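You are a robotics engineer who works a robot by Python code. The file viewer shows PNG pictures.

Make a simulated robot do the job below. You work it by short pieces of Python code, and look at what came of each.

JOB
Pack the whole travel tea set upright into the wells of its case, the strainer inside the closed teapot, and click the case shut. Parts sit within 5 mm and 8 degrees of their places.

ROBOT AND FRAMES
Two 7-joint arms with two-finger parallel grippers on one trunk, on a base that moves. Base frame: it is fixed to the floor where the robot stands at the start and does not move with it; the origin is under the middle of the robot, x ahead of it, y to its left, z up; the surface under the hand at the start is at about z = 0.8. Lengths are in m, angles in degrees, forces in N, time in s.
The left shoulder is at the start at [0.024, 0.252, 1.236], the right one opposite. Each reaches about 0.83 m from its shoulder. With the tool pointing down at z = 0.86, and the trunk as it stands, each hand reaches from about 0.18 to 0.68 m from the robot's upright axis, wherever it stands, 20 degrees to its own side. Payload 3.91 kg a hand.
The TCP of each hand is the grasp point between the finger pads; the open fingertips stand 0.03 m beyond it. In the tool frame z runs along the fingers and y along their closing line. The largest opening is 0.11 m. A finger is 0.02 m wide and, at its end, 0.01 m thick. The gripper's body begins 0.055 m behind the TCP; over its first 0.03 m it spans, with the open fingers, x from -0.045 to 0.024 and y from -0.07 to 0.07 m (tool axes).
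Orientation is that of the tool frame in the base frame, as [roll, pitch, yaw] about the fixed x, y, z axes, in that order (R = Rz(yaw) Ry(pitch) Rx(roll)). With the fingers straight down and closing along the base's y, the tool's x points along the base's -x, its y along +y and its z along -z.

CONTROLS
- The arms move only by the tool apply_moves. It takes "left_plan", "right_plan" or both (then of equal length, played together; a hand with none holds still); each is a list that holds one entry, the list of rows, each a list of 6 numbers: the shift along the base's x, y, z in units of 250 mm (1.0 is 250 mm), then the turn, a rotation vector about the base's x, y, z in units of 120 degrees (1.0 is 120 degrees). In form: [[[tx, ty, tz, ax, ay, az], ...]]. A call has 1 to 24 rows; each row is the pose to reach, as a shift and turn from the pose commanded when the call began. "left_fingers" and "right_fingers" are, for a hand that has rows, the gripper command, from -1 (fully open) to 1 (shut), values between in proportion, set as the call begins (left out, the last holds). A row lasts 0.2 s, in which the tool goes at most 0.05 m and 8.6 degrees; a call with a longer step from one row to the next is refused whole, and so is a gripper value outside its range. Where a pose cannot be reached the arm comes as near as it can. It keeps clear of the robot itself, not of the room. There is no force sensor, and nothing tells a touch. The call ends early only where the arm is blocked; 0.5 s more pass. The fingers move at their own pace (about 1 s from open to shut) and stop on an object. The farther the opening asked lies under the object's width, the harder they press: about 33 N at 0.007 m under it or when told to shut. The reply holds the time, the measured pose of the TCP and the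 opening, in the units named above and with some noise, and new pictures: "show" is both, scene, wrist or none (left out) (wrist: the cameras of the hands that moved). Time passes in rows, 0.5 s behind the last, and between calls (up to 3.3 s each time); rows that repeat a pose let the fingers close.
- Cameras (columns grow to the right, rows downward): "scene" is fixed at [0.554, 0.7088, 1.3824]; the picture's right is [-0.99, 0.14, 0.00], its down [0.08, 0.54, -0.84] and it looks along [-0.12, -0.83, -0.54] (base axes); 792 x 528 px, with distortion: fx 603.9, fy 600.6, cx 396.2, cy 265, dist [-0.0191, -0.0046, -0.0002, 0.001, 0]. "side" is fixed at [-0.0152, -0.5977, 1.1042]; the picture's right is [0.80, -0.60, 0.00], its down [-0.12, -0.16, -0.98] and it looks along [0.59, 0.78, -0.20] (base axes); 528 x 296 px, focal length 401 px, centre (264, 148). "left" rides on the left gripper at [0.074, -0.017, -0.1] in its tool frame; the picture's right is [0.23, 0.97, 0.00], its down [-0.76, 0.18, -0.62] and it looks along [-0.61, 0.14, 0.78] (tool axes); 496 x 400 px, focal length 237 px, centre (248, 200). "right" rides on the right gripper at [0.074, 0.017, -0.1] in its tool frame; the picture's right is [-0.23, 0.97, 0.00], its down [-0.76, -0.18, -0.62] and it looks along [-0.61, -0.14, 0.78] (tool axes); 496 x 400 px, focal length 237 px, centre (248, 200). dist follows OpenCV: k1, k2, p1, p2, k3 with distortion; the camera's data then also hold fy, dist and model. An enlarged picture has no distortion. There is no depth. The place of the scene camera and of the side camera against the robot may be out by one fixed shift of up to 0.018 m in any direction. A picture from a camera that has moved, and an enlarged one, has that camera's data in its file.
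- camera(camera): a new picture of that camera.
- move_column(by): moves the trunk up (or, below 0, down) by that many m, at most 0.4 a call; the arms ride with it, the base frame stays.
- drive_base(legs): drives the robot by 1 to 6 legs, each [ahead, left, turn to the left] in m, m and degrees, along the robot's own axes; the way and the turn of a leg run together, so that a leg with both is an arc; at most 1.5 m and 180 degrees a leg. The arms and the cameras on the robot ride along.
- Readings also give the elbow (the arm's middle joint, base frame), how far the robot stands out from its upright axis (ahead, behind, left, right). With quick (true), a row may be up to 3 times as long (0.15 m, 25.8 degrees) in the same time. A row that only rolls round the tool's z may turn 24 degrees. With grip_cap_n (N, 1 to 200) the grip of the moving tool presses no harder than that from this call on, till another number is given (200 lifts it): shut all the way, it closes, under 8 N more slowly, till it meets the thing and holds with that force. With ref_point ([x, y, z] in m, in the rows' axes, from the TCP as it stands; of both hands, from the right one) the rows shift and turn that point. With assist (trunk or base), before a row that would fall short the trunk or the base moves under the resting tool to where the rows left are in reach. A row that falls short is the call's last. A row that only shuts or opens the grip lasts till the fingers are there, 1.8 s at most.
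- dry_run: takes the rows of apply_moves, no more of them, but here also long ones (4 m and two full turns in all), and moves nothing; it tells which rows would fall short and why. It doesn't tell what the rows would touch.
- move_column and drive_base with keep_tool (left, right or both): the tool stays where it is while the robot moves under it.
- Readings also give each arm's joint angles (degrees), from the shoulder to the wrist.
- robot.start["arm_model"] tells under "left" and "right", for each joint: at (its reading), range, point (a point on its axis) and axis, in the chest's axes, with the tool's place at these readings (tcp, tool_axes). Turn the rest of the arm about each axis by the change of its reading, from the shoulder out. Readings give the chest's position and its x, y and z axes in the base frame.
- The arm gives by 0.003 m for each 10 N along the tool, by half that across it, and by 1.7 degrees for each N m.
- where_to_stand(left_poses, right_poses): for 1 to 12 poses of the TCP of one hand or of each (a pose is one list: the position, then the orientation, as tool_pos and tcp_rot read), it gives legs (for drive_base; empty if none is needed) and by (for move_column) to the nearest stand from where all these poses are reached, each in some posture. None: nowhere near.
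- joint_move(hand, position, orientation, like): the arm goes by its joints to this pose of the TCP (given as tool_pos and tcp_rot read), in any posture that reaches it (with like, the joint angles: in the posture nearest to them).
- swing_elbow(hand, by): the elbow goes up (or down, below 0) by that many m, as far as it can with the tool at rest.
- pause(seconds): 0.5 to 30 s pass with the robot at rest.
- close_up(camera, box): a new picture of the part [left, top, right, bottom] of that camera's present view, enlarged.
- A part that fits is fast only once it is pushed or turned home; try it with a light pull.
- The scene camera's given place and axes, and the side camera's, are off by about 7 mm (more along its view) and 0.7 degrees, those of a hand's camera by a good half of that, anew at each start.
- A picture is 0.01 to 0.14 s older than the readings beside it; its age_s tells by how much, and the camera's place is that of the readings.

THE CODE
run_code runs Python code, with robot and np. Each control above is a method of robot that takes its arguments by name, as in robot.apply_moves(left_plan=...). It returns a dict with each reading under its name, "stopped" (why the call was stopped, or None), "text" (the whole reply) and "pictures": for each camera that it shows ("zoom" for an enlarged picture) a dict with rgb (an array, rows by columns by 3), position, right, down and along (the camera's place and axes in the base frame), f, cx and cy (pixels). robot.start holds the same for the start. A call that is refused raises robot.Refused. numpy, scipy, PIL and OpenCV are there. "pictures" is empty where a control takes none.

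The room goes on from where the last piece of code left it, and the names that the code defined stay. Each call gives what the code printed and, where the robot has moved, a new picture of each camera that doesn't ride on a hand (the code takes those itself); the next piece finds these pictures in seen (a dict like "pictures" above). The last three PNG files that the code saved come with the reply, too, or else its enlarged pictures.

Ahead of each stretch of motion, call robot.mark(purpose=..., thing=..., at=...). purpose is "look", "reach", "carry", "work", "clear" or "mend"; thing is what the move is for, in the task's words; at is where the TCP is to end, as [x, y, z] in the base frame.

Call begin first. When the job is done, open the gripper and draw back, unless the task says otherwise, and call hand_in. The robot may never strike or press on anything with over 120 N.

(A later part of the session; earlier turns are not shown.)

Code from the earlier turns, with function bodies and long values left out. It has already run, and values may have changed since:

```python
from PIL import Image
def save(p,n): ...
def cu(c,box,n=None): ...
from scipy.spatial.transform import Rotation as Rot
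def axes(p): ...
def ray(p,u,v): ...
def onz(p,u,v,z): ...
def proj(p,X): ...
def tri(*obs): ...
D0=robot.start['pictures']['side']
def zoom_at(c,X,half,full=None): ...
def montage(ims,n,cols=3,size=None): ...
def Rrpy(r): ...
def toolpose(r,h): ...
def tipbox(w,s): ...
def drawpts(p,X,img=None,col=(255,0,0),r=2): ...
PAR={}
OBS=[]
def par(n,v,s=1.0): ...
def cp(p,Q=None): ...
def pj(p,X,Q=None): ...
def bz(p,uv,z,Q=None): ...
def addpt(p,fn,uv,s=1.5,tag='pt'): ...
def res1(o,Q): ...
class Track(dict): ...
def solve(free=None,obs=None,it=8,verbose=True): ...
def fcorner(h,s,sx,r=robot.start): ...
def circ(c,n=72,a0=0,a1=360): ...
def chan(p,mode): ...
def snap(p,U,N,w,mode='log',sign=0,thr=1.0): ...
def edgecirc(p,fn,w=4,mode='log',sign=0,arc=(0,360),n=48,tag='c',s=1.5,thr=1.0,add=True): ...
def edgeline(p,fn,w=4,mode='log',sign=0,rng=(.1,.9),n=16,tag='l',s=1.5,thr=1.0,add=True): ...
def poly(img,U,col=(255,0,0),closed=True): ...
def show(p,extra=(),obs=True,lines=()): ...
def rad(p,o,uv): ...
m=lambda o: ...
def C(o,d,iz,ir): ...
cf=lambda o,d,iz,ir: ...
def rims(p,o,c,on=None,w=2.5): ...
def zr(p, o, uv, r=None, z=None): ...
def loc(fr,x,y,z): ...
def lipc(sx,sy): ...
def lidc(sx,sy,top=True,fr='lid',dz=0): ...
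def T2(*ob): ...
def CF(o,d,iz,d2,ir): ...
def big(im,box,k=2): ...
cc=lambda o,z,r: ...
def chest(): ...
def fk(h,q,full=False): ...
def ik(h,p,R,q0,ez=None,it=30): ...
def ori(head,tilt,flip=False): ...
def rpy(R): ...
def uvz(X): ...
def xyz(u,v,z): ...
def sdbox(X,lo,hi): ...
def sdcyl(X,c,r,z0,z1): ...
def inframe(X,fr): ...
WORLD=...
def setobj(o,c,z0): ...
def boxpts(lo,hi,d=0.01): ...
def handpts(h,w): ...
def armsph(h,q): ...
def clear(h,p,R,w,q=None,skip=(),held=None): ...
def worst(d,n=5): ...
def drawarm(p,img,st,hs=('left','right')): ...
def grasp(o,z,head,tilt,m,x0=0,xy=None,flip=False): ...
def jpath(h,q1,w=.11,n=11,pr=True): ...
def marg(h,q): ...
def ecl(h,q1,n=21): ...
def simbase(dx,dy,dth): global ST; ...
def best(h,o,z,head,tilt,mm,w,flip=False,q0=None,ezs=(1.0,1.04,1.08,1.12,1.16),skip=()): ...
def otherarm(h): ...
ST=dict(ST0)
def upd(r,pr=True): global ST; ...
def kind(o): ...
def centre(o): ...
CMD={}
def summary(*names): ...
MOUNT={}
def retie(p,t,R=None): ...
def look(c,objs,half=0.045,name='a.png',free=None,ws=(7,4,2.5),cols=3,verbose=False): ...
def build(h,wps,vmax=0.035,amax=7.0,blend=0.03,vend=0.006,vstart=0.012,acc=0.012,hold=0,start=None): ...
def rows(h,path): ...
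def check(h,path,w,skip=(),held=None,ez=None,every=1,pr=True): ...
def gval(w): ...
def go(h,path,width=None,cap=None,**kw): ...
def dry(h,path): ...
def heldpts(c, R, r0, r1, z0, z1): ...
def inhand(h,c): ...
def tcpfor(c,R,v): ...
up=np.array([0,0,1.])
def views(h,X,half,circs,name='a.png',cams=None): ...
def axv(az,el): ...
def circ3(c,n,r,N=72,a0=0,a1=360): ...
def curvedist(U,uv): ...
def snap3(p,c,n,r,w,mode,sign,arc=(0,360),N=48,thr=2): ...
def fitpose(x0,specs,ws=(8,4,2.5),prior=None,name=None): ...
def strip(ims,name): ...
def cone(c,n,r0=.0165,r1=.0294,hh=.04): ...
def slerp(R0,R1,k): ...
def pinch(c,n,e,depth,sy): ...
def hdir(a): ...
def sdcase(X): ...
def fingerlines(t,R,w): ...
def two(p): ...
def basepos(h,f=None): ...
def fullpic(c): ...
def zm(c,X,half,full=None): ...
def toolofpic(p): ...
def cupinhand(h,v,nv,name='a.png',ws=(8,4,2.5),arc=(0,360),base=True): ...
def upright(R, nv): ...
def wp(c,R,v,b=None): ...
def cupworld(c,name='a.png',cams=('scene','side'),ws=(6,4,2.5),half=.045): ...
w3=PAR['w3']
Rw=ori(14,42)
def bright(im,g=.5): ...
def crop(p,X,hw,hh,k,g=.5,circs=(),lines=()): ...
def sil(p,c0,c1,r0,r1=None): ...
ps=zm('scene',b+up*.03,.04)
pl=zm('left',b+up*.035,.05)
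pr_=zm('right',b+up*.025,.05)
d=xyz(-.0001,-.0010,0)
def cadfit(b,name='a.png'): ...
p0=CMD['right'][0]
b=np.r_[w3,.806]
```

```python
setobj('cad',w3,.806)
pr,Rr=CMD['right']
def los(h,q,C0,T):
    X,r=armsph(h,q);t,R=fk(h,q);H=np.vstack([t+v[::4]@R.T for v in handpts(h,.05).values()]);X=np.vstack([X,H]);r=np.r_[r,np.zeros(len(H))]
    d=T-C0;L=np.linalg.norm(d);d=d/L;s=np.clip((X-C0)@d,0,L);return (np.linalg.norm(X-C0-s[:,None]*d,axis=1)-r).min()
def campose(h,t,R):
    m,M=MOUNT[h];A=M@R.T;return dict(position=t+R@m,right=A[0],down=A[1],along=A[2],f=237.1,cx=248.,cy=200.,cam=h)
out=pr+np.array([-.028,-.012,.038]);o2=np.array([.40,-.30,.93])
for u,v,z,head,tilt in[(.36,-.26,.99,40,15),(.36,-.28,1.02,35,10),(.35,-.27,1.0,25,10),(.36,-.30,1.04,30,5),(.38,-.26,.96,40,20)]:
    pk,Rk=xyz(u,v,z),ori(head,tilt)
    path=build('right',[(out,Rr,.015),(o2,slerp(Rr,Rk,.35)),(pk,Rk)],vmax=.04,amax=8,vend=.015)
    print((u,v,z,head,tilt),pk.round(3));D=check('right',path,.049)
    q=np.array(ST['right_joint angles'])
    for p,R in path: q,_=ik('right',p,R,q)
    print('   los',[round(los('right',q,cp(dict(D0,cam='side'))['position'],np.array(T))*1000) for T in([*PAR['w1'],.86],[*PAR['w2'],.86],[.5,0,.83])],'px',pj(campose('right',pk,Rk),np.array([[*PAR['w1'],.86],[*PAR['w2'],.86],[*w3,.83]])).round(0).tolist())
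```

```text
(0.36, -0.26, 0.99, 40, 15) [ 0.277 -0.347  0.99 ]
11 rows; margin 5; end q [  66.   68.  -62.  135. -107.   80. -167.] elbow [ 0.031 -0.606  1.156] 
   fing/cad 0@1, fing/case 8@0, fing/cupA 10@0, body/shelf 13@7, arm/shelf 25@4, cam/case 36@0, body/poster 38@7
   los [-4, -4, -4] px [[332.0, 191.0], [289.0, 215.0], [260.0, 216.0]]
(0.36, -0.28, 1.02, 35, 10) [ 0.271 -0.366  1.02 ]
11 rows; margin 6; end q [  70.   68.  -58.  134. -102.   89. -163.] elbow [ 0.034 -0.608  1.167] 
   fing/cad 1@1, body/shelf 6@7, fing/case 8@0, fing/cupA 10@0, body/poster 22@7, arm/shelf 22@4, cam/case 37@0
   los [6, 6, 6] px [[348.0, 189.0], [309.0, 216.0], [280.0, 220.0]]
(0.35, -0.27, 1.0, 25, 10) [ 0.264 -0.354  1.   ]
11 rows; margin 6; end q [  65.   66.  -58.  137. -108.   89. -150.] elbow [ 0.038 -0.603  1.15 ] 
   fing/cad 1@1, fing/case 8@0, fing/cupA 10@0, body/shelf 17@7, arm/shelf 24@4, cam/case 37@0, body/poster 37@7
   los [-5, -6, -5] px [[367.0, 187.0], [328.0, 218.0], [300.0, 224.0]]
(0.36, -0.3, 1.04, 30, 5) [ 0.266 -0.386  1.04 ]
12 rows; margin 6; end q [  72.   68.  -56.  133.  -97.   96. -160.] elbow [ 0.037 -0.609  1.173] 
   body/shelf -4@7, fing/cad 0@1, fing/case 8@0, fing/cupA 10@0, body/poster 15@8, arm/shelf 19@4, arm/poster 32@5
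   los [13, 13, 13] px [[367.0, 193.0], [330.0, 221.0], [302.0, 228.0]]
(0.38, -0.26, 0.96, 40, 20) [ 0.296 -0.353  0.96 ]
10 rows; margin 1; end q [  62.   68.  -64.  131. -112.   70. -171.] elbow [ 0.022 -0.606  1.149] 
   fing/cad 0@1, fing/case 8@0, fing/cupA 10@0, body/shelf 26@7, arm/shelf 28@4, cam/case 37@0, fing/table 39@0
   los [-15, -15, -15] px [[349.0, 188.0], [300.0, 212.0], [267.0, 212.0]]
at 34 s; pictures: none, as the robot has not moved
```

```python
out=pr-hdir(14)*.034+up*.036;o2=np.array([.395,-.262,.925])
path=[(pr,Rr)]*2+build('right',[(out,Rr,.012),(o2,ori(14,30))],vmax=.035,amax=8,vstart=.01,vend=.015)
D=check('right',path,.050)
q=np.array(ST['right_joint angles'])
for p,R in path: q,_=ik('right',p,R,q)
keep=ST['right_joint angles'];ST['right_joint angles']=q
SC=cp(dict(D0,cam='side'))['position'];WORLD['sidecam']=lambda X:np.linalg.norm(X-SC,axis=1)-.02
for x,y,z,head,tilt,ez in[(.27,-.33,1.08,20,0,1.21),(.26,-.33,1.06,25,0,1.2),(.25,-.33,1.08,25,0,1.23),(.27,-.34,1.04,25,0,1.2)]:
    pk,Rk=np.array([x,y,z]),ori(head,tilt);q1,e=ik('right',pk,Rk,[90,45,-66,125,-90,100,-130],ez,60)
    print((x,y,z,head,ez),q1.round(0),round(e,4),fk('right',q1,True)[2][3].round(3),(jpath('right',q1,.05,pr=False)*1000).round(0))
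    print('   los',[round(los('right',q1,SC,np.array(T))*1000) for T in([*PAR['w1'],.88],[*PAR['w2'],.88],[.5,0,.83])],'px',pj(campose('right',pk,Rk),np.array([[*PAR['w1'],.86],[*PAR['w2'],.86],[*w3,.83]])).round(0).tolist())
ST['right_joint angles']=keep
```

```text
9 rows; margin 5; end q [  57.   42.  -63.  119. -142.   77. -137.] elbow [ 0.112 -0.525  1.055] 
   fing/cad 4@0, fing/case 6@0, fing/cupA 8@0, cam/case 28@0, fing/table 31@0, body/cad 37@0, arm/shelf 38@7
(0.27, -0.33, 1.08, 20, 1.21) [  93.   57.  -72.  132.  -87.  101. -136.] 0.0 [ 0.109 -0.587  1.21 ] [38. 34. 21.  5. -9. -8. -5. -4.  4. 15. 27.]
   los [77, 73, 74] px [[350.0, 169.0], [321.0, 204.0], [300.0, 218.0]]
(0.26, -0.33, 1.06, 25, 1.2) [  90.   59.  -72.  134.  -90.   99. -141.] 0.0 [ 0.101 -0.59   1.2  ] [38. 35. 24. 10. -3. -1.  2.  3. 12. 22. 34.]
   los [65, 56, 55] px [[342.0, 188.0], [311.0, 220.0], [288.0, 231.0]]
(0.25, -0.33, 1.08, 25, 1.23) [ 100.   60.  -79.  136.  -85.   97. -140.] 0.0 [ 0.096 -0.594  1.23 ] [38. 34. 17.  1. -5. -3. -2.  4. 16. 29. 44.]
   los [85, 71, 71] px [[336.0, 186.0], [307.0, 217.0], [286.0, 227.0]]
(0.27, -0.34, 1.04, 25, 1.2) [  90.   60.  -77.  132.  -93.   96. -144.] 0.0 [ 0.095 -0.592  1.2  ] [38. 35. 28. 17.  5. -3. -0.  3.  4. 12. 22.]
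   los [54, 43, 41] px [[356.0, 192.0], [322.0, 225.0], [296.0, 236.0]]
at 34 s; pictures: none, as the robot has not moved
```

```python
keep=ST['right_joint angles'];ST['right_joint angles']=q;WORLD.pop('other',None)
res=[]
for x,y,z,head,tilt,ez in[(.29,-.29,1.07,20,0,1.2),(.30,-.30,1.07,20,-5,1.2),(.30,-.31,1.09,10,-8,1.21),(.29,-.30,1.09,10,-10,1.2),(.28,-.30,1.07,10,-10,1.18),(.28,-.32,1.07,10,-12,1.2),(.27,-.31,1.08,0,-12,1.2)]:
    pk,Rk=np.array([x,y,z]),ori(head,tilt);q1,e=ik('right',pk,Rk,[90,45,-66,125,-90,100,-130],ez,60)
    mn=jpath('right',q1,.05,pr=False);k=mn.argmin()/10;qq=q+(q1-q)*k
    print((x,y,z,head,tilt,ez),q1.round(0),round(e,4),fk('right',q1,True)[2][3].round(3),(mn*1000).round(0),worst(clear('right',*fk('right',qq),.05,qq),2))
    print('   los',[round(los('right',q1,SC,np.array(T))*1000) for T in([*PAR['w1'],.88],[*PAR['w2'],.88],[.5,0,.83])],'px',pj(campose('right',pk,Rk),np.array([[*PAR['w1'],.86],[*PAR['w2'],.86],[*w3,.83]])).round(0).tolist())
ST['right_joint angles']=keep
```

```text
(0.29, -0.29, 1.07, 20, 0, 1.2) [  93.   49.  -73.  128.  -90.  101. -131.] 0.0 [ 0.152 -0.559  1.2  ] [38. 34. 24. 10. -4. -8. -5. -5.  0.  9. 18.] body/shelf -8, body/poster 7
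   los [84, 81, 80] px [[331.0, 157.0], [303.0, 197.0], [283.0, 212.0]]
(0.3, -0.3, 1.07, 20, -5, 1.2) [  93.   47.  -74.  123.  -87.  105. -135.] 0.0 [ 0.159 -0.554  1.2  ] [ 38.  32.  27.  14.   2. -11.  -8. -12.  -9.  -6.   2.] body/shelf -12, body/poster -3
   los [87, 82, 82] px [[342.0, 166.0], [313.0, 207.0], [292.0, 223.0]]
(0.3, -0.31, 1.09, 10, -8, 1.21) [  95.   47.  -72.  120.  -82.  108. -126.] 0.0 [ 0.158 -0.555  1.21 ] [ 38.  30.  23.  12.  -2. -11. -12. -11. -12.  -6.   9.] body/shelf -12, body/poster -3
   los [93, 90, 89] px [[357.0, 154.0], [336.0, 199.0], [317.0, 219.0]]
(0.29, -0.3, 1.09, 10, -10, 1.2) [  93.   46.  -70.  121.  -81.  110. -123.] 0.0 [ 0.166 -0.549  1.2  ] [ 38.  30.  25.  13.  -1. -11. -11.  -9.  -5.   4.  16.] body/shelf -11, body/poster -4
   los [89, 85, 85] px [[350.0, 166.0], [330.0, 210.0], [313.0, 230.0]]
(0.28, -0.3, 1.07, 10, -10, 1.18) [  88.   46.  -68.  124.  -84.  110. -123.] 0.0 [ 0.159 -0.551  1.18 ] [38. 32. 28. 18.  6. -5. -6. -1.  4. 11. 21.] body/shelf -6, body/poster 8
   los [73, 70, 69] px [[354.0, 178.0], [332.0, 221.0], [314.0, 241.0]]
(0.28, -0.32, 1.07, 10, -12, 1.2) [  93.   50.  -74.  122.  -82.  108. -127.] 0.0 [ 0.146 -0.563  1.2  ] [38. 31. 26. 19.  8. -4. -8. -8. -4.  4. 14.] body/shelf -8, body/poster 8
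   los [82, 71, 75] px [[369.0, 183.0], [346.0, 227.0], [327.0, 247.0]]
(0.27, -0.31, 1.08, 0, -12, 1.2) [  92.   50.  -71.  124.  -79.  108. -114.] 0.0 [ 0.146 -0.563  1.2  ] [38. 31. 27. 16.  4. -7. -3.  3. 11. 22. 36.] body/shelf -7, body/poster 17
   los [82, 78, 78] px [[371.0, 169.0], [357.0, 216.0], [342.0, 238.0]]
at 34 s; pictures: none, as the robot has not moved
```

```python
pk,Rk=np.array([.27,-.305,1.06]),ori(15,-8)
path=[(pr,Rr)]*2+build('right',[(out,Rr,.012),(np.array([.305,-.275,.95]),ori(14,12),.05),(pk,Rk)],vmax=.04,amax=8,vstart=.01,vend=.015)
D=check('right',path,.050)
q=np.array(ST['right_joint angles'])
for p,R in path: q,_=ik('right',p,R,q)
L=[round(los('right',q,SC,np.array(T))*1000) for T in([*PAR['w1'],.88],[*PAR['w2'],.88],[.5,0,.83])];print(L)
ok=min(v[0] for k,v in D.items() if k[1] in('shelf','poster','sidecam','other'))>.012 and min(L)>10
print(ok)
if ok:
    dry('right',path)
    robot.mark(purpose='clear',thing='tea caddy',at=pk.round(3).tolist())
    go('right',path,width=.050)
    cadfit(np.r_[w3,.806])
```

```text
14 rows; margin 0; end q [  79.   46.  -59.  127.  -89.  115. -127.] elbow [ 0.148 -0.549  1.146] 
   fing/cad 4@2, fing/case 6@0, fing/cupA 8@0, body/shelf 27@11, cam/case 28@0, fing/table 31@0, body/poster 36@12
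[46, 38, 42]
True
dry: every row is in reach
t 37.4 stopped None | err mm [0.2 1.  0.4] deg [-0.  0.  0.] w 0.0495 q [89.0, 49.1, -71.5, 127.3, -86.3, 106.7, -127.0] elbow [0.1474, -0.5575, 1.1856] chest z 1.2405
top [ 0.51 -1.54 -0.46] [-0.01  -0.003  1.   ]
at 37 s; pictures: scene, side, a.png
```

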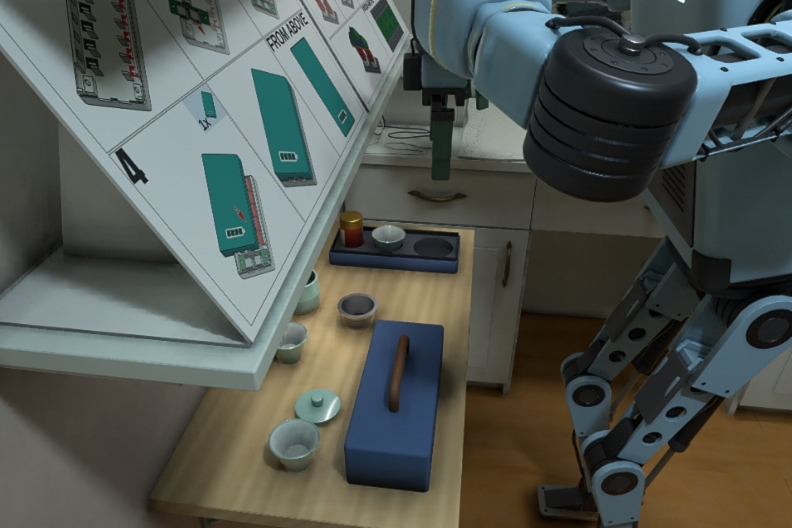

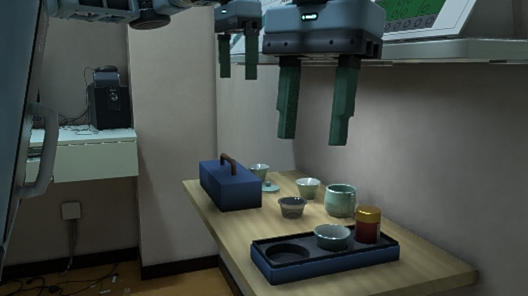

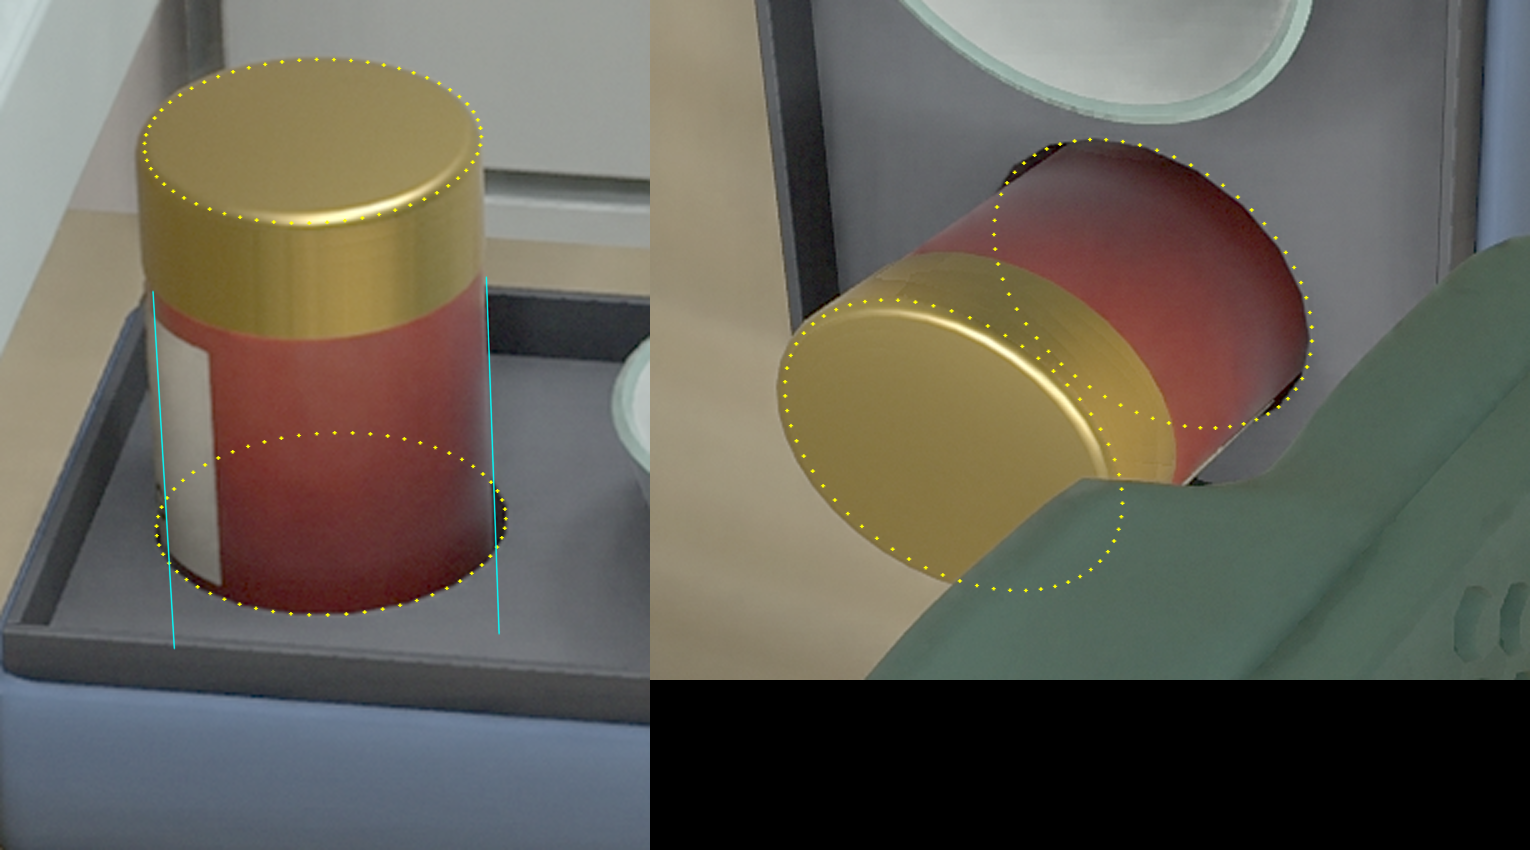

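```python
otherarm('left')
cB=np.r_[PAR['cupB'],.84];cC=np.r_[PAR['cupC'],.84]
QLp=[60,25,-60,85,-145,75,-80]
for nm,c,psis in[('B',cB,(150,165,180)),('C',cC,(150,165,180)),('w2',np.r_[PAR['stk'],.86],(130,150,165)),('w2hi',np.r_[PAR['stk'],.903],(130,150,165))]:
    for psi in psis:
        p,R=pinch(c,up,hdir(psi),.012,1);s=''
        for ez in(1.03,1.08):
            q,e=ik('left',p,R,QLp,ez,60);s+=f' | {q.round(0)} {e:.3f} '+worst(clear('left',p,R,.018,q,[('fing','table'),('fing','cup'+nm)]),2)
        print(nm,psi,s)
pB,RB=pinch(cB,up,hdir(160),.012,1);print(RB.round(2))
for u,v,z,ez in[(.40,.17,.93,1.05),(.42,.16,.92,1.05),(.38,.16,.93,1.05),(.42,.19,.93,1.07)]:
    q1,e=ik('left',xyz(u,v,z),RB,QLp,ez,60);mn=jpath('left',q1,pr=False);print((u,v,z),q1.round(0),round(e,4),(mn*1000).round(0))
```

```text
B 150  | [  57.   27.  -46.   78. -136.   78.  -78.] 0.000 arm/shelf 20, body/lid 25 | [  69.   34.  -68.   78. -124.   68.  -69.] 0.000 arm/shelf 13, body/lid 25
B 165  | [  58.   26.  -49.   79. -141.   80.  -59.] 0.000 arm/shelf 20, body/lid 25 | [  70.   32.  -70.   79. -129.   71.  -50.] 0.000 arm/shelf 13, body/lid 25
B 180  | [  59.   24.  -51.   78. -146.   83.  -42.] 0.000 arm/shelf 20, body/lid 24 | [  71.   30.  -72.   78. -132.   75.  -32.] 0.000 arm/shelf 12, body/lid 24
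C 150  | [  44.   42.  -26.   81. -129.   78.  -98.] 0.000 fing/lid 0, body/lid 24 | [  54.   52.  -49.   81. -117.   67.  -90.] 0.000 fing/lid 0, body/lid 24
C 165  | [  44.   43.  -30.   84. -134.   78.  -78.] 0.000 fing/lid 0, body/handle 5 | [  55.   52.  -52.   84. -124.   68.  -69.] 0.000 fing/lid 0, body/handle 5
C 180  | [  45.   42.  -33.   86. -139.   80.  -59.] 0.000 body/handle -5, fing/lid 0 | [  57.   50.  -55.   86. -129.   71.  -50.] 0.000 body/handle -5, fing/lid 0
w2 130  | [  63.   10.  -71.   90. -139.   84.  -60.] 0.000 fing/cupA 3, fing/case 11 | [  75.   12.  -85.   90. -129.   75.  -51.] 0.000 fing/cupA 3, fing/case 11
w2 150  | [  64.    6.  -73.   90. -144.   88.  -37.] 0.000 fing/cupA 3, fing/case 18 | [  75.    8.  -87.   90. -133.   80.  -27.] 0.000 fing/cupA 3, fing/case 18
w2 165  | [  64.    3.  -74.   87. -147.   93.  -22.] 0.000 fing/cupA 3, fing/case 20 | [  75.    5.  -88.   87. -135.   85.  -12.] 0.000 fing/cupA 3, fing/case 20
w2hi 130  | [  63.    8.  -64.   94. -139.   92.  -61.] 0.000 arm/shelf 10, arm/poster 24 | [  74.   12.  -78.   94. -129.   83.  -52.] 0.000 arm/shelf 10, arm/poster 24
w2hi 150  | [  63.    5.  -67.   93. -145.   96.  -39.] 0.000 arm/shelf 23, arm/poster 37 | [  74.    8.  -80.   93. -134.   88.  -30.] 0.000 arm/shelf 23, arm/poster 37
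w2hi 165  | [  63.    1.  -67.   91. -149.  100.  -25.] 0.000 arm/shelf 26, arm/other 35 | [  75.    5.  -80.   91. -136.   92.  -14.] 0.000 arm/shelf 26, arm/other 35
[[-0.34 -0.9   0.29]
 [-0.94  0.33 -0.1 ]
 [ 0.   -0.3  -0.95]]
(0.4, 0.17, 0.93) [  57.   40.  -58.  119. -136.   94.  -37.] 0.0 [43. 22.  2. -9. -9. -7. -4.  3. 16. 35. 26.]
(0.42, 0.16, 0.92) [  59.   37.  -60.  114. -136.   92.  -38.] 0.0 [ 43.  21.   2. -10. -11. -12. -12.  -2.  17.  36.  29.]
(0.38, 0.16, 0.93) [  57.   40.  -60.  123. -136.   95.  -33.] 0.0 [43. 21.  4. -3. -5. -3.  8. 17. 31. 47. 40.]
(0.42, 0.19, 0.93) [  61.   42.  -61.  115. -132.   89.  -39.] 0.0 [ 43.  22.   4. -11. -12. -11.  -9.  -8.   9.  27.  18.]
at 37 s; pictures: none, as the robot has not moved
```

```python
# commanded pose of the left hand: unknown to about a millimetre, take it from its readings
fl=fullpic('left');tl,Rl=toolofpic(fl);CMD['left']=(np.array([0.4027,0.0377,1.1103]),Rl);print(tl.round(4),rpy(Rl).round(2))
preB=pB-RB[:,2]*.028
for via,k in[((.33,.13,.93),.5),((.34,.15,.94),.45),((.32,.17,.93),.5)]:
    path=build('left',[(xyz(*via),slerp(Rl,RB,k),.06),(xyz(.45,.2,.895),RB,.03),(preB,RB)],vmax=.04,amax=8,vend=.008)
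    check('left',path,.06)
for via,k in[((.335,.15,.96),.25),((.33,.16,.95),.3)]:
    pv,Rv=xyz(*via),slerp(Rl,RB,k);path=build('left',[(pv,Rv)],vmax=.04,amax=8,vend=.02);check('left',path,.06)
    q=np.array(ST['left_joint angles'])
    for p,R in path: q,_=ik('left',p,R,q)
    keep=ST['left_joint angles'];ST['left_joint angles']=q
    q1,e=ik('left',preB,RB,QLp,1.03,60);print(q1.round(0));jpath('left',q1,.018);ST['left_joint angles']=keep
```

```text
[0.4023 0.0366 1.1102] [-179.98    0.2   170.02]
16 rows; margin 15; end q [  79.   37.  -82.   84. -120.   67.  -50.] elbow [0.331 0.335 1.122] 
   arm/shelf -12@15, fing/lid -11@11, arm/poster 13@15, body/handle 22@12, fing/cupB 24@15, body/shelf 27@1, body/poster 35@1
16 rows; margin 15; end q [  78.   37.  -81.   84. -120.   67.  -50.] elbow [0.331 0.335 1.121] 
   arm/shelf -12@15, fing/lid -11@11, arm/poster 13@15, body/handle 22@12, fing/cupB 24@15, body/shelf 25@1, body/poster 34@1
16 rows; margin 15; end q [  78.   37.  -81.   84. -120.   67.  -50.] elbow [0.33  0.335 1.12 ] 
   arm/shelf -12@15, fing/lid -11@11, arm/poster 13@15, body/handle 22@12, fing/cupB 24@15, body/shelf 28@1, fing/handle 35@11
7 rows; margin 15; end q [  86.   45.  -87.  125. -109.   86.  -80.] elbow [0.324 0.374 1.161] 
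   body/shelf 30@1, body/poster 37@1, fing/shelf 60@0, fing/poster 70@0, fing/lid 70@6, arm/shelf 72@3, arm/poster 78@3
[  57.   28.  -45.   84. -140.   84.  -65.]
0.0 [0.363 0.054 0.96 ] [0.211 0.447 1.161] body/shelf 61, fing/lid 75, body/poster 80
0.1 [0.391 0.042 0.96 ] [0.214 0.44  1.148] body/shelf 37, body/poster 58, arm/shelf 65
0.2 [0.418 0.032 0.961] [0.217 0.432 1.136] body/shelf 16, body/poster 42, arm/shelf 46
0.3 [0.444 0.025 0.96 ] [0.218 0.424 1.123] body/shelf 12, arm/shelf 27, arm/poster 35
0.4 [0.47  0.023 0.958] [0.218 0.417 1.109] arm/shelf 9, body/shelf 14, arm/poster 17
0.5 [0.493 0.023 0.953] [0.217 0.409 1.096] arm/shelf -8, arm/poster 0, body/shelf 18
0.6 [0.515 0.028 0.946] [0.216 0.401 1.083] arm/shelf -24, arm/poster -15, body/shelf 25
0.7 [0.535 0.035 0.936] [0.213 0.393 1.069] arm/shelf -39, arm/poster -24, body/shelf 36
0.8 [0.552 0.047 0.922] [0.209 0.384 1.056] arm/shelf -43, arm/poster -19, cam/shelf 49
0.9 [0.565 0.061 0.905] [0.204 0.376 1.043] arm/shelf -27, arm/poster -3, fing/cupB 36
1.0 [0.574 0.078 0.884] [0.199 0.368 1.03 ] arm/shelf -7, fing/cupB 17, arm/poster 17
7 rows; margin 15; end q [  84.   47.  -88.  127. -111.   84.  -77.] elbow [0.315 0.386 1.157] 
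   body/shelf 29@1, body/poster 38@1, fing/shelf 60@0, fing/lid 63@6, fing/poster 70@0, arm/shelf 74@2, arm/poster 79@2
[  57.   28.  -45.   84. -140.   84.  -65.]
0.0 [0.361 0.065 0.95 ] [0.199 0.456 1.157] fing/lid 64, body/shelf 70, body/poster 90
0.1 [0.39  0.053 0.951] [0.204 0.448 1.145] body/shelf 45, fing/lid 62, body/poster 68
0.2 [0.418 0.043 0.952] [0.207 0.44  1.133] body/shelf 26, body/poster 51, arm/shelf 51
0.3 [0.445 0.036 0.952] [0.21  0.431 1.12 ] body/shelf 20, arm/shelf 32, arm/poster 40
0.4 [0.47  0.032 0.951] [0.211 0.423 1.107] arm/shelf 13, body/shelf 20, arm/poster 22
0.5 [0.494 0.032 0.947] [0.212 0.414 1.095] arm/shelf -5, arm/poster 4, body/shelf 23
0.6 [0.516 0.035 0.942] [0.211 0.405 1.082] arm/shelf -21, arm/poster -11, body/shelf 29
0.7 [0.535 0.041 0.933] [0.209 0.396 1.068] arm/shelf -36, arm/poster -20, body/shelf 39
0.8 [0.552 0.051 0.92 ] [0.207 0.387 1.056] arm/shelf -41, arm/poster -16, cam/shelf 52
0.9 [0.565 0.063 0.904] [0.203 0.377 1.043] arm/shelf -26, arm/poster -2, fing/cupB 35
1.0 [0.574 0.078 0.884] [0.199 0.368 1.03 ] arm/shelf -7, fing/cupB 17, arm/poster 17
at 37 s; pictures: none, as the robot has not moved
```

```python
def rotabout(p,R,c,axis,deg):
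    Q=Rot.from_rotvec(np.array(axis)*np.radians(deg)).as_matrix();return c+Q@(p-c),Q@R
def lean(p,R,deg,lift): # lean a pinch pose further back about its fingertips, and lift
    e=-R[:,2].copy();e[2]=0;e/=np.linalg.norm(e);p2,R2=rotabout(p,R,p+R[:,2]*.03,np.cross(up,e),deg);return p2+up*lift,R2
def simq(h,path,q=None):
    q=np.array(ST[h+'_joint angles'] if q is None else q,float)
    for p,R in path: q,_=ik(h,p,R,q)
    return q
def checkfrom(h,q,start,wps,w,**kw):
    keep=ST[h+'_joint angles'];ST[h+'_joint angles']=q
    b={k:kw.pop(k) for k in list(kw) if k in('vmax','vend','amax','vstart')};path=build(h,wps,start=start,**b);D=check(h,path,w,**kw);ST[h+'_joint angles']=keep;return path,D
a1=lean(pB,RB,14,.021)
for u,v,z,k,ez in[(.345,.13,.92,.45,1.02),(.35,.12,.91,.6,1.02),(.36,.12,.91,.5,1.02),(.34,.12,.92,.7,1.02),(.37,.12,.90,.6,1.02)]:
    pv,Rv=xyz(u,v,z),slerp(Rl,a1[1],k);q1,e=ik('left',pv,Rv,QLp,ez,60);mn=jpath('left',q1,pr=False);print((u,v,z,k),q1.round(0),round(e,4),(mn*1000).round(0))
    checkfrom('left',q1,(pv,Rv),[(xyz(.47,.165,.905),a1[1],.03),(*a1,.01),(pB,RB)],.018,vmax=.04,amax=8,vend=.005)
```

```text
(0.345, 0.13, 0.92, 0.45) [  49.   37.  -55.  126. -136.   97.  -77.] 0.0 [43. 25. 19. 18. 20. 24. 31. 39. 51. 44. 44.]
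14 rows; margin 10; end q [  56.   26.  -45.   79. -142.   80.  -67.] elbow [0.289 0.289 1.023] 
   fing/cupB -9@13, body/handle 16@8, arm/shelf 19@11, body/lid 22@9, fing/table 23@13, fing/lid 25@7, fing/str 30@7
(0.35, 0.12, 0.91, 0.6) [  50.   38.  -60.  127. -142.   92.  -63.] 0.0 [43. 22. 14. 12. 14. 21. 30. 41. 48. 47. 55.]
13 rows; margin 12; end q [  59.   28.  -51.   79. -138.   78.  -64.] elbow [0.295 0.298 1.035] 
   fing/cupB -9@12, body/handle 13@6, arm/shelf 19@9, body/lid 22@8, fing/table 23@12, fing/lid 27@5, fing/str 30@6
(0.36, 0.12, 0.91, 0.5) [  51.   36.  -58.  123. -138.   94.  -73.] 0.0 [43. 23. 14. 11. 12. 16. 22. 31. 46. 39. 42.]
14 rows; margin 11; end q [  57.   27.  -48.   79. -140.   79.  -65.] elbow [0.292 0.293 1.029] 
   fing/cupB -9@13, body/handle 14@7, arm/shelf 19@10, body/lid 22@9, fing/table 23@13, fing/lid 27@7, fing/str 30@7
(0.34, 0.12, 0.92, 0.7) [  49.   39.  -60.  131. -146.   93.  -53.] 0.0 [43. 22. 15. 14. 18. 25. 38. 51. 57. 60. 68.]
12 rows; margin 12; end q [  60.   29.  -53.   79. -137.   77.  -63.] elbow [0.298 0.301 1.04 ] 
   fing/cupB -9@11, body/handle 14@5, arm/shelf 19@8, body/lid 22@7, fing/table 23@11, fing/lid 28@5, fing/str 30@5
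(0.37, 0.12, 0.9, 0.6) [  51.   36.  -60.  122. -142.   89.  -65.] 0.0 [43. 21.  9.  5.  5. 11. 17. 30. 41. 38. 44.]
13 rows; margin 12; end q [  59.   28.  -51.   79. -138.   78.  -64.] elbow [0.296 0.298 1.035] 
   fing/cupB -9@12, body/handle 13@6, arm/shelf 19@9, body/lid 22@8, fing/table 23@12, fing/lid 27@5, fing/str 30@6
at 37 s; pictures: none, as the robot has not moved
```

```python
pv,Rv=xyz(.345,.13,.92),slerp(Rl,a1[1],.45);q1,e=ik('left',pv,Rv,QLp,1.015,60)
robot.mark(purpose='reach',thing='cup',at=pB.round(3).tolist())
r=upd(robot.joint_move(hand='left',position=pv.tolist(),orientation=rpy(Rv).tolist(),like=q1.tolist()));CMD['left']=(pv,Rv)
W=fk('left',ST['left_joint angles'],True)[2][5]
a=zm('side',W,.1);b=zm('scene',W,.12)
strip([drawarm(a,bright(a['rgb'],.7),ST,['left']),drawarm(b,bright(b['rgb'],.7),ST,['left'])],'b.png')
_=look('left',['str','cupB','pot','w1'],name='a.png')
summary('cam_left','cam_right','cupB','pot','str','plid','cupC','w1','w2','cupd','wd')
```

```text
t: 40.1
left_tool_pos: [0.3675, 0.0321, 0.9198]
left_tcp_rot: [-165.9, 5.5, -153.8]
left_width: 0.11
left_joint angles: [49.9, 37.3, -56.0, 125.9, -135.2, 96.3, -76.7]
left_elbow: [0.2545, 0.3542, 1.0224]
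right_tool_pos: [0.27, -0.304, 1.06]
right_tcp_rot: [-180.0, -8.1, -165.0]
right_width: 0.0495
right_joint angles: [88.9, 49.1, -71.5, 127.2, -86.3, 106.7, -127.0]
right_elbow: [0.1474, -0.5575, 1.1856]
trunk travel left (down, up): [-0.489, 0.025]
robot x, y, heading: [-0.0248, -0.0328, -9.8]
stands out: [0.422, 0.28, 0.51, 0.556]
chest position: [-0.0188, -0.0389, 1.2411]
chest axes: [[0.9588, -0.1701, -0.2277], [0.1747, 0.9846, 0.0], [0.2242, -0.0398, 0.9737]]
given-tied [ 0.3 -2.7 -1. ]
v_5left [ 0.2  0.  -0.6 -0.1 -0.2 -0.1]
cam_left [-0.2 -0.9  3.3 -0.4  0.9 -9.4]; cam_right [ 0.2 -1.6 -5.3  3.8 -4.9 -2.3]; cupB [612.3  63.5]; pot [595.7 -54. ]; str [508.4  -1.5]; plid [576.2 168.5]; cupC [603.2 247.1]; w1 [ 361.8 -159.8]; w2 [ 437.5 -181.4]; cupd [840.1  29.4  27. ]; wd [822.9  34.6  24.6  21. ];
at 40 s; pictures: scene, side, b.png, a.png
```

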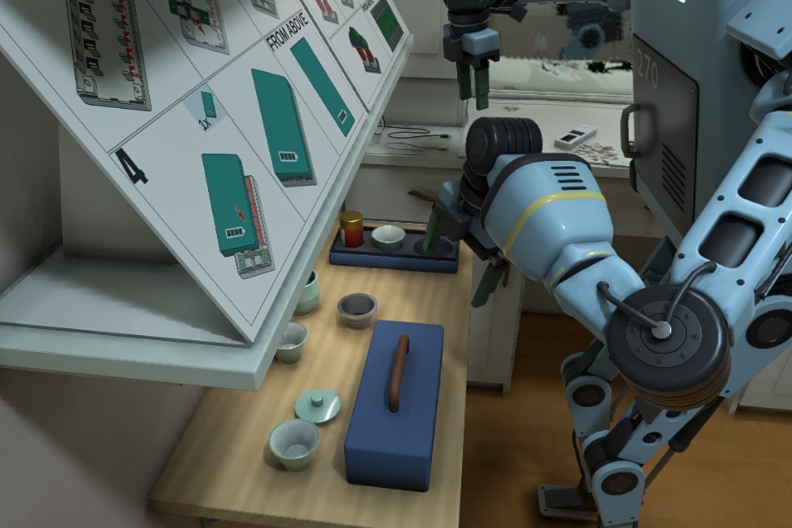

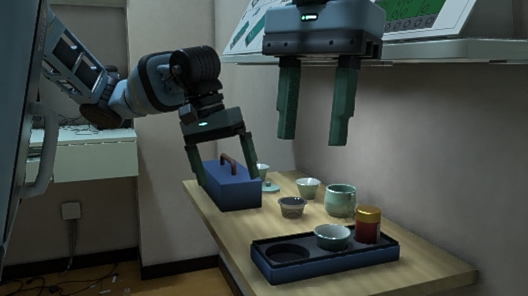

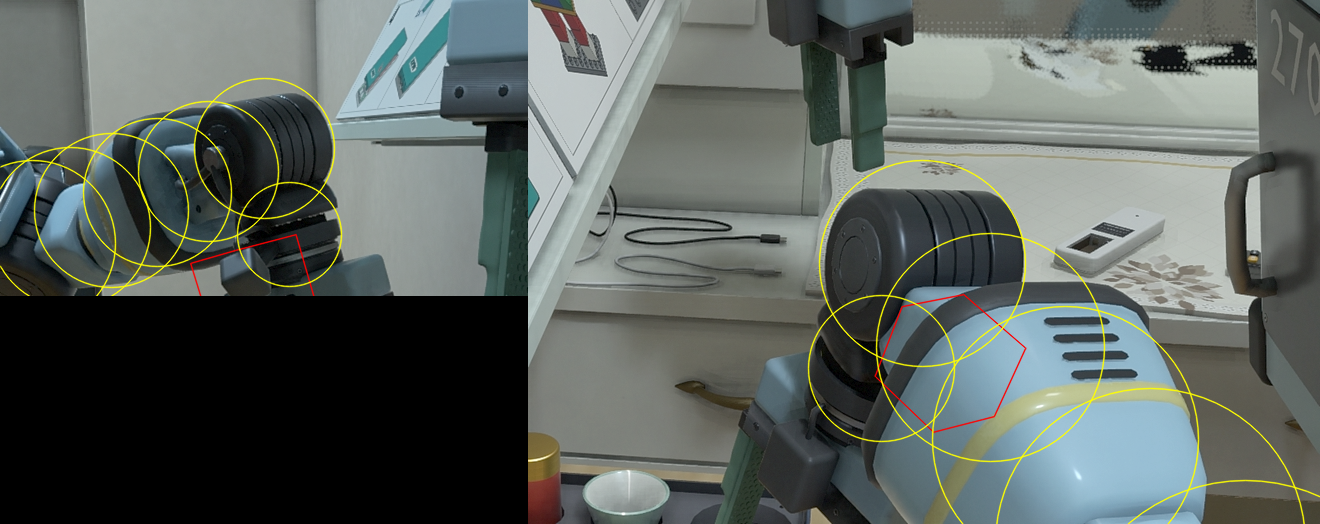

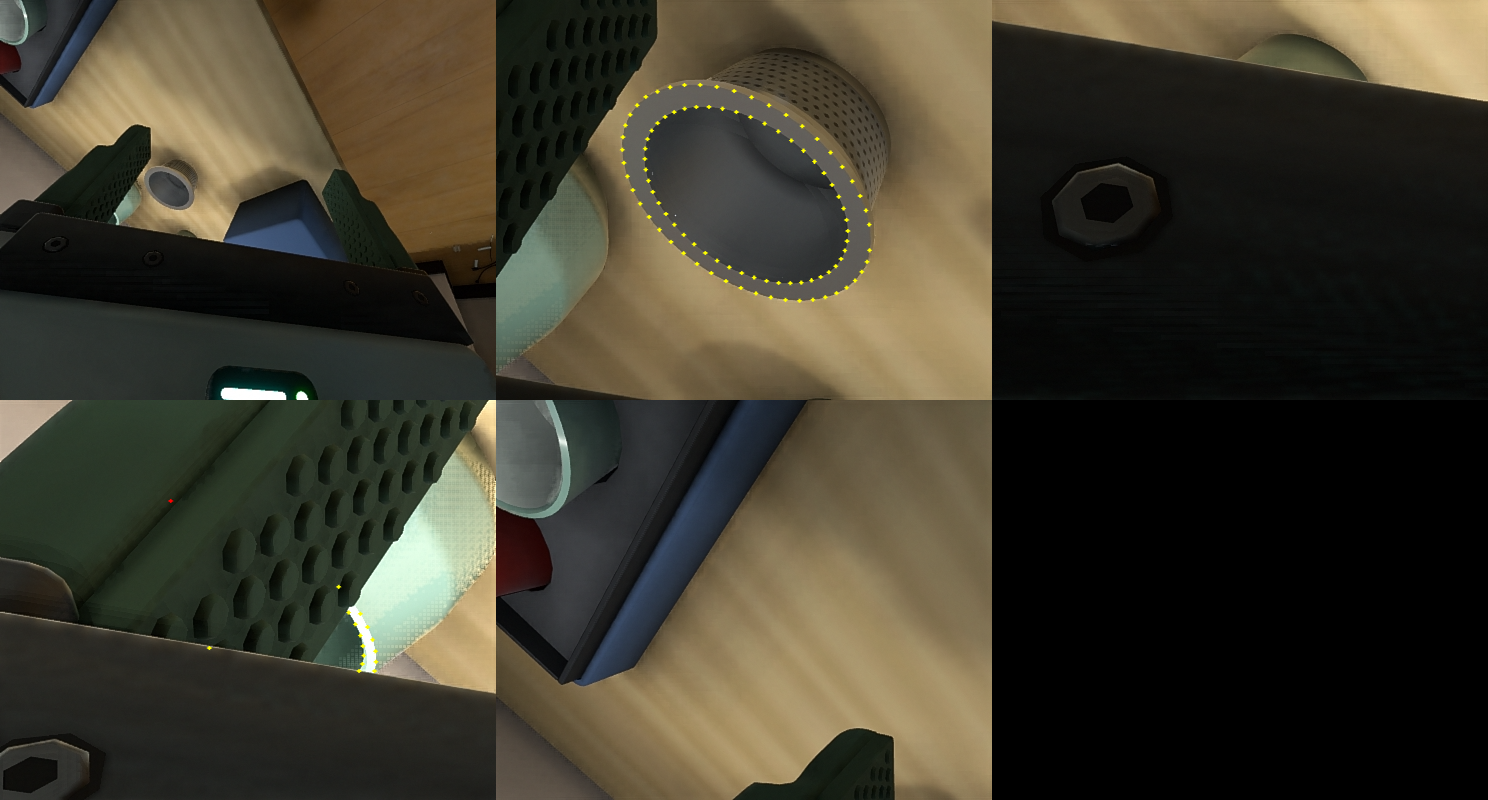

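```python
OBS[:]=[o for o in OBS if not(o['p'].get('view')=='v_5left' and o['tag']!='str')]
def armsph(h,q):
    t,R,pts,ax=fk(h,q,True);W=pts[5];E=pts[3];S=pts[1]
    L=[(t-R[:,2]*k,.036) for k in(.13,.16)]+[(W,.046)]+[(W+(E-W)*k,r) for k,r in zip(np.linspace(.1,1,10),[.044,.053,.06,.061,.061,.06,.06,.062,.068,.07])]+[(S+(E-S)*k,.07) for k in np.linspace(.3,.9,5)]
    return np.array([l[0] for l in L]),np.array([l[1] for l in L])
def shell(c,z0,r0,r1,hh,th):
    c=np.array(c[:2])
    def f(X):
        r=np.hypot(X[:,0]-c[0],X[:,1]-c[1]);P_=np.c_[r,X[:,2]-z0];A=np.array([r0-th/2,0]);B=np.array([r1-th/2,hh]);t=np.clip((P_-A)@(B-A)/((B-A)@(B-A)),0,1)
        return np.linalg.norm(P_-A-t[:,None]*(B-A),axis=1)-th/2
    return f
for o in('cupB','cupC'): WORLD[o]=shell(PAR[o],.8,.0165,.0294,.04,.0023)
cB=np.r_[PAR['cupB'],.84];pB,RB=pinch(cB,up,hdir(160),.0125,1);a1=lean(pB,RB,14,.021)
path=build('left',[(xyz(.46,.155,.908),slerp(Rv,a1[1],.9),.035),(a1[0],a1[1],.01),(pB,RB)],vmax=.035,amax=8,vend=.005)
check('left',path[:6],.11);check('left',path,.018);dry('left',path)
```

```text
6 rows; margin 13; end q [  46.   32.  -48.  112. -151.   86.  -56.] elbow [0.247 0.329 1.001] 
   fing/lid 22@5, fing/table 51@5, body/handle 54@5, arm/shelf 54@5, fing/str 54@5, body/lid 61@5, body/shelf 62@4
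14 rows; margin 12; end q [  56.   26.  -46.   78. -141.   80.  -66.] elbow [0.289 0.29  1.025] 
   fing/cupB 3@10, body/handle 14@8, body/lid 21@9, arm/shelf 22@11, fing/table 22@13, fing/lid 25@7, fing/str 29@7
dry: every row is in reach
at 40 s; pictures: scene, side
```

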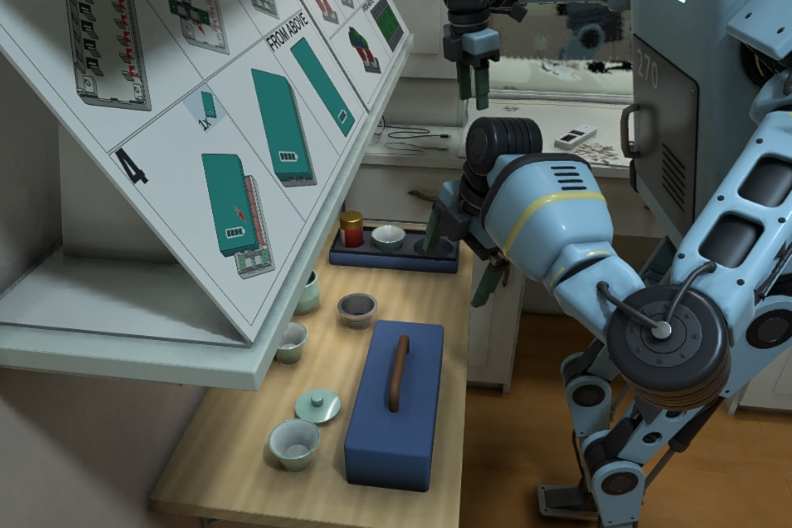

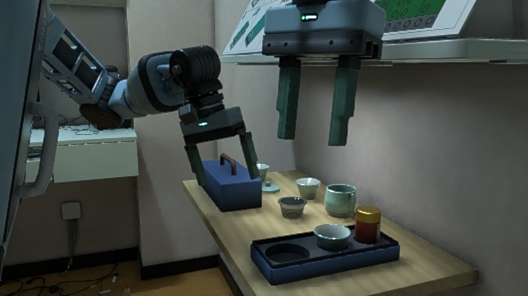

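```python
a1=lean(pB,RB,14,.026)
path=build('left',[(xyz(.46,.155,.91),slerp(Rv,a1[1],.9),.035),(a1[0],a1[1],.008),(pB,RB)],vmax=.035,amax=8,vend=.004,acc=.010)
D=check('left',path,.02)
if D['fing','cupB'][0]>.004 and D['arm','shelf'][0]>.012:
    robot.mark(purpose='reach',thing='cup',at=pB.round(3).tolist())
    go('left',path,width=.02)
    v0,n0=RB.T@(cB-pB),RB.T@up
    v1,n1=cupinhand('left',v0,n0,'a.png')
    if np.linalg.norm(v1-v0)<.003:
        go('left',[CMD['left']],width=0,cap=20)
        vB,nB=cupinhand('left',v1,n1,'b.png')
```

```text
14 rows; margin 12; end q [  56.   26.  -46.   78. -141.   80.  -66.] elbow [0.289 0.29  1.025] 
   fing/cupB 4@10, body/handle 12@7, arm/shelf 19@10, fing/table 22@13, body/lid 24@13, fing/lid 28@6, fing/str 32@7
at 40 s; pictures: none, as the robot has not moved
```

```python
robot.mark(purpose='reach',thing='cup',at=pB.round(3).tolist())
go('left',path,width=.02)
v0,n0=RB.T@(cB-pB),RB.T@up
v1,n1=cupinhand('left',v0,n0,'a.png')
if np.linalg.norm(v1-v0)<.003:
    go('left',[CMD['left']],width=0,cap=20)
    vB,nB=cupinhand('left',v1,n1,'b.png')
```

```text
t 43.2 stopped None | err mm [-1.4 -1.4  0.3] deg [ 0.1 -0.  -0.1] w 0.0202 q [56.1, 25.6, -45.7, 78.9, -141.7, 80.5, -66.2] elbow [0.2879, 0.2893, 1.0238] chest z 1.2406
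in hand [ -2.8 -27.1  27.1] [-0.002 -0.306 -0.952] shift [-2.8 -1.1  1.3] turn 0.2
at 43 s; pictures: scene, side, a.png
```

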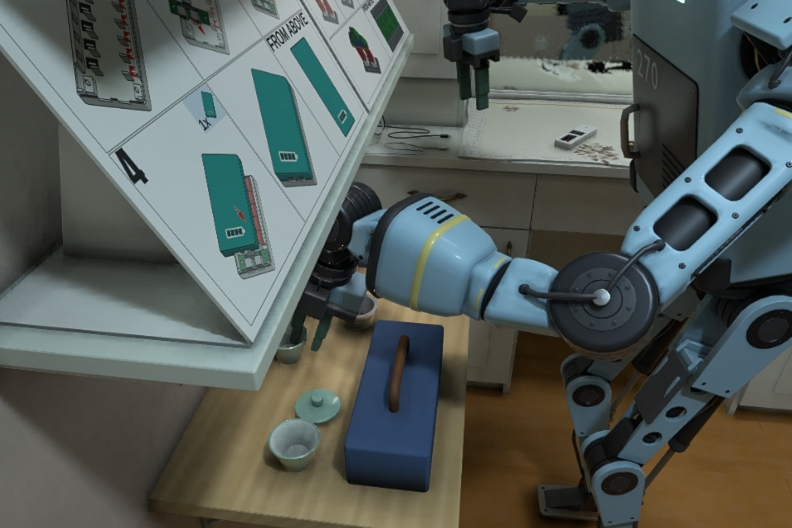

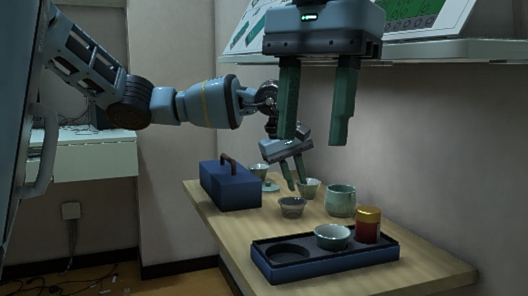

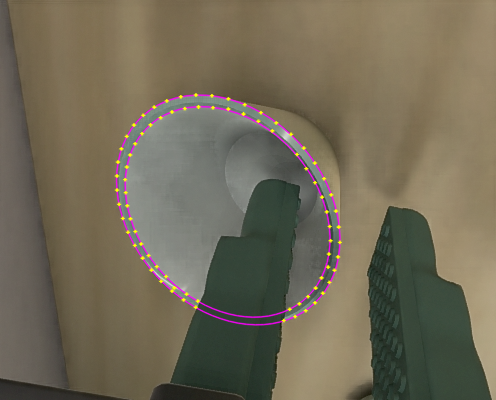

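```python
p=CMD['left'][0]+RB@np.array([-.0022,-.001,.001])
go('left',[(p,RB)]*3,width=0,cap=20)
vB,nB=cupinhand('left',v0,n0,'a.png')
held=cone(vB,nB);WORLD.pop('cupB',None)
stk=PAR['stk'].copy()
_,Rw=pinch(np.zeros(3),up,hdir(155),.0125,1);Rw=upright(Rw,nB)
WORLD['cupA']=shell(stk,.806,.0165,.0294,.04,.0023)
pathB=build('left',[wp([*PAR['cupB'],.850],RB,vB,.006),wp(xyz(.505,.205,.862),RB,vB,.02),wp(xyz(.462,.15,.888),RB,vB,.03),wp(xyz(.455,.0,.897),Rw,vB,.03),wp([*stk,.897],Rw,vB,.008),wp([*stk,.872],Rw,vB)],vmax=.03,amax=8,vstart=.006,acc=.008,vend=.006)
D=check('left',pathB,.005,held=held,skip=[('held','table')]);dry('left',pathB)
```

```text
t 44.0 stopped None | err mm [-0.9 -1.4  0.4] deg [ 0.2  0.  -0.1] w 0.0048 q [56.3, 25.6, -45.7, 78.1, -141.6, 80.1, -66.7] elbow [0.2891, 0.2879, 1.0253] chest z 1.2406
in hand [  0.2 -25.3  25.2] [-0.009 -0.313 -0.95 ] shift [ 0.2  0.7 -0.6] turn 0.8
17 rows; margin 8; end q [  55.    1.  -61.   90. -156.   97.  -41.] elbow [0.27  0.146 0.997] 
   held/cupA 6@16, fing/lid 6@4, held/str 7@5, arm/shelf 7@2, body/handle 9@3, held/case 9@16, fing/cupA 10@16
dry: every row is in reach
at 44 s; pictures: scene, side, a.png
```

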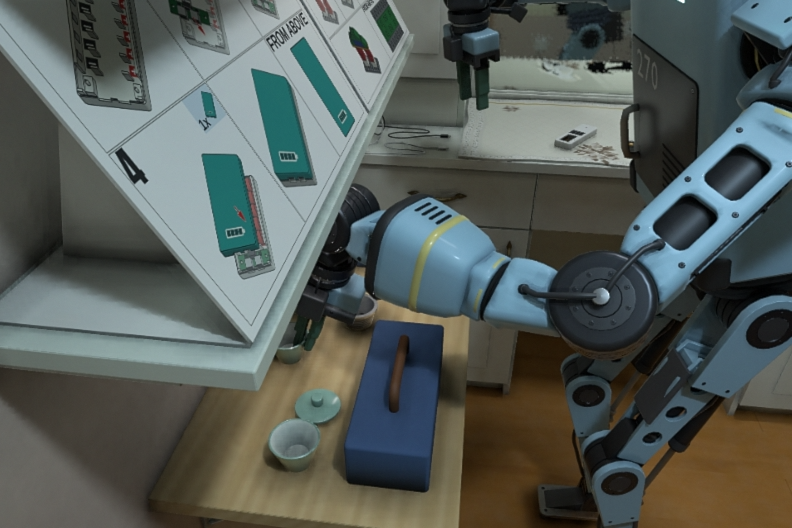

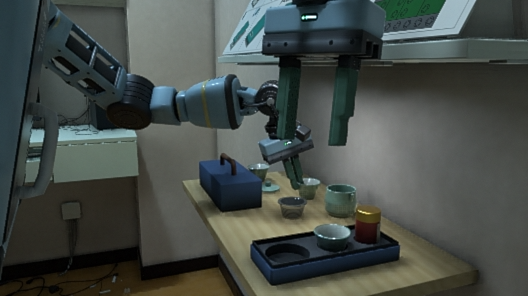

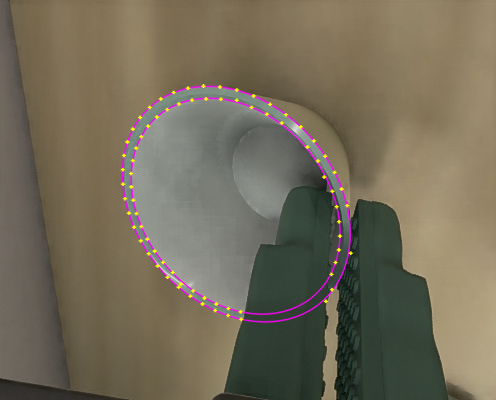

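```python
import time
def leanR(R,deg):
    e=-R[:,2].copy();e[2]=0;e/=np.linalg.norm(e);return Rot.from_rotvec(np.cross(up,e)*np.radians(deg)).as_matrix()@R
def tune(h,make,x0,sig,w,held,skip,cut=(1,3),n=120,goal=.02,seed=0,tmax=50):
    otherarm(h);rng=np.random.default_rng(seed);x0=np.array(x0,float);sig=np.array(sig);hp=handpts(h,w);hp={k:v[::2] for k,v in hp.items()}
    if held is not None: hp['held']=held[::3]
    obs={o:f for o,f in WORLD.items() if o not in('other','sidecam') and o not in skip}
    def cost(x):
        path=make(x);q=np.array(ST[h+'_joint angles']);S={k:[] for k in hp};A=[];mm=0
        for p,R in path[cut[0]:len(path)-cut[1]]:
            q,e=ik(h,p,R,q,it=4);A.append(armsph(h,q));mm+=max(0,5-marg(h,q))*1e-5
            for k,v in hp.items(): S[k].append(p+v@R.T)
        c=mm
        for k in hp:
            X=np.vstack(S[k])
            for o,f in obs.items():
                if (k,o) not in skip: c+=max(0,goal-f(X).min())**2
        X=np.vstack([a[0] for a in A]);r=np.concatenate([a[1] for a in A])
        for o in('shelf','poster'): c+=2*max(0,goal-(obs[o](X)-r).min())**2
        Pp=np.array([p for p,R in path]);return c+1e-3*np.linalg.norm(np.diff(Pp,axis=0),axis=1).sum()+2e-6*len(path)
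    x=x0;c=cost(x);t0=time.time()
    for i in range(n):
        y=x+sig*rng.normal(size=len(x))*(rng.random(len(x))<.4)*(1-.7*i/n);cy=cost(y)
        if cy<c: x,c=y,cy
        if time.time()-t0>tmax: break
    print('tuned',i+1,np.round(x,3).tolist());return x
def mkB(x): return build('left',[wp([*PAR['cupB'],.849],RB,vB,.005),wp(xyz(*x[0:3]),leanR(RB,x[3]),vB,.025),wp(xyz(*x[4:7]),leanR(RB,x[7]),vB,.03),wp([stk[0]+.002,stk[1]+.03,.899],Rw,vB,.015),wp([*stk,.894],Rw,vB,.006),wp([*stk,.872],Rw,vB)],vmax=.03,amax=7,vstart=.006,acc=.008,vend=.006)
x=tune('left',mkB,[.535,.195,.868,14,.49,.14,.892,14],[.008,.008,.005,4]*2,.005,held,[('held','table'),('held','cupA'),('fing','cupA')],n=200)
pathB=mkB(x);D=check('left',pathB[:-2],.005,held=held,skip=[('held','table')])
```

```text
tuned 200 [0.574, 0.211, 0.862, 18.659, 0.521, 0.157, 0.899, 11.707]
16 rows; margin 7; end q [  55.    0.  -59.   92. -157.  100.  -42.] elbow [0.268 0.14  0.996] 
   held/cupA 9@14, body/lid 13@3, arm/shelf 16@1, held/cad 18@15, body/handle 19@4, held/str 21@6, held/case 22@15
at 44 s; pictures: none, as the robot has not moved
```

```python
dry('left',pathB)
robot.mark(purpose='carry',thing='cup',at=wp([*stk,.859],Rw,vB)[0].round(3).tolist())
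go('left',pathB)
v2,n2=cupinhand('left',vB,nB,'b.png')
c2,nn=cupworld(np.r_[stk,.872],cams=('side','right','scene'));print(stk)
```

```text
dry: every row is in reach
t 48.0 stopped None | err mm [ 0.4 -0.4 -0.8] deg [-0.1  0.1 -0.1] w 0.0043 q [64.7, 5.0, -73.2, 89.8, -145.2, 91.0, -31.2] elbow [0.3048, 0.1604, 1.032] chest z 1.2405
in hand [  0.6 -25.4  24.8] [-0.017 -0.323 -0.946] shift [ 0.4 -0.  -0.4] turn 0.8
cup [ 438.1 -180.1  871.7] [0.017 0.    1.   ] tilt 1.0
[ 0.43801407 -0.17958465]
at 48 s; pictures: scene, side, b.png, a.png
```

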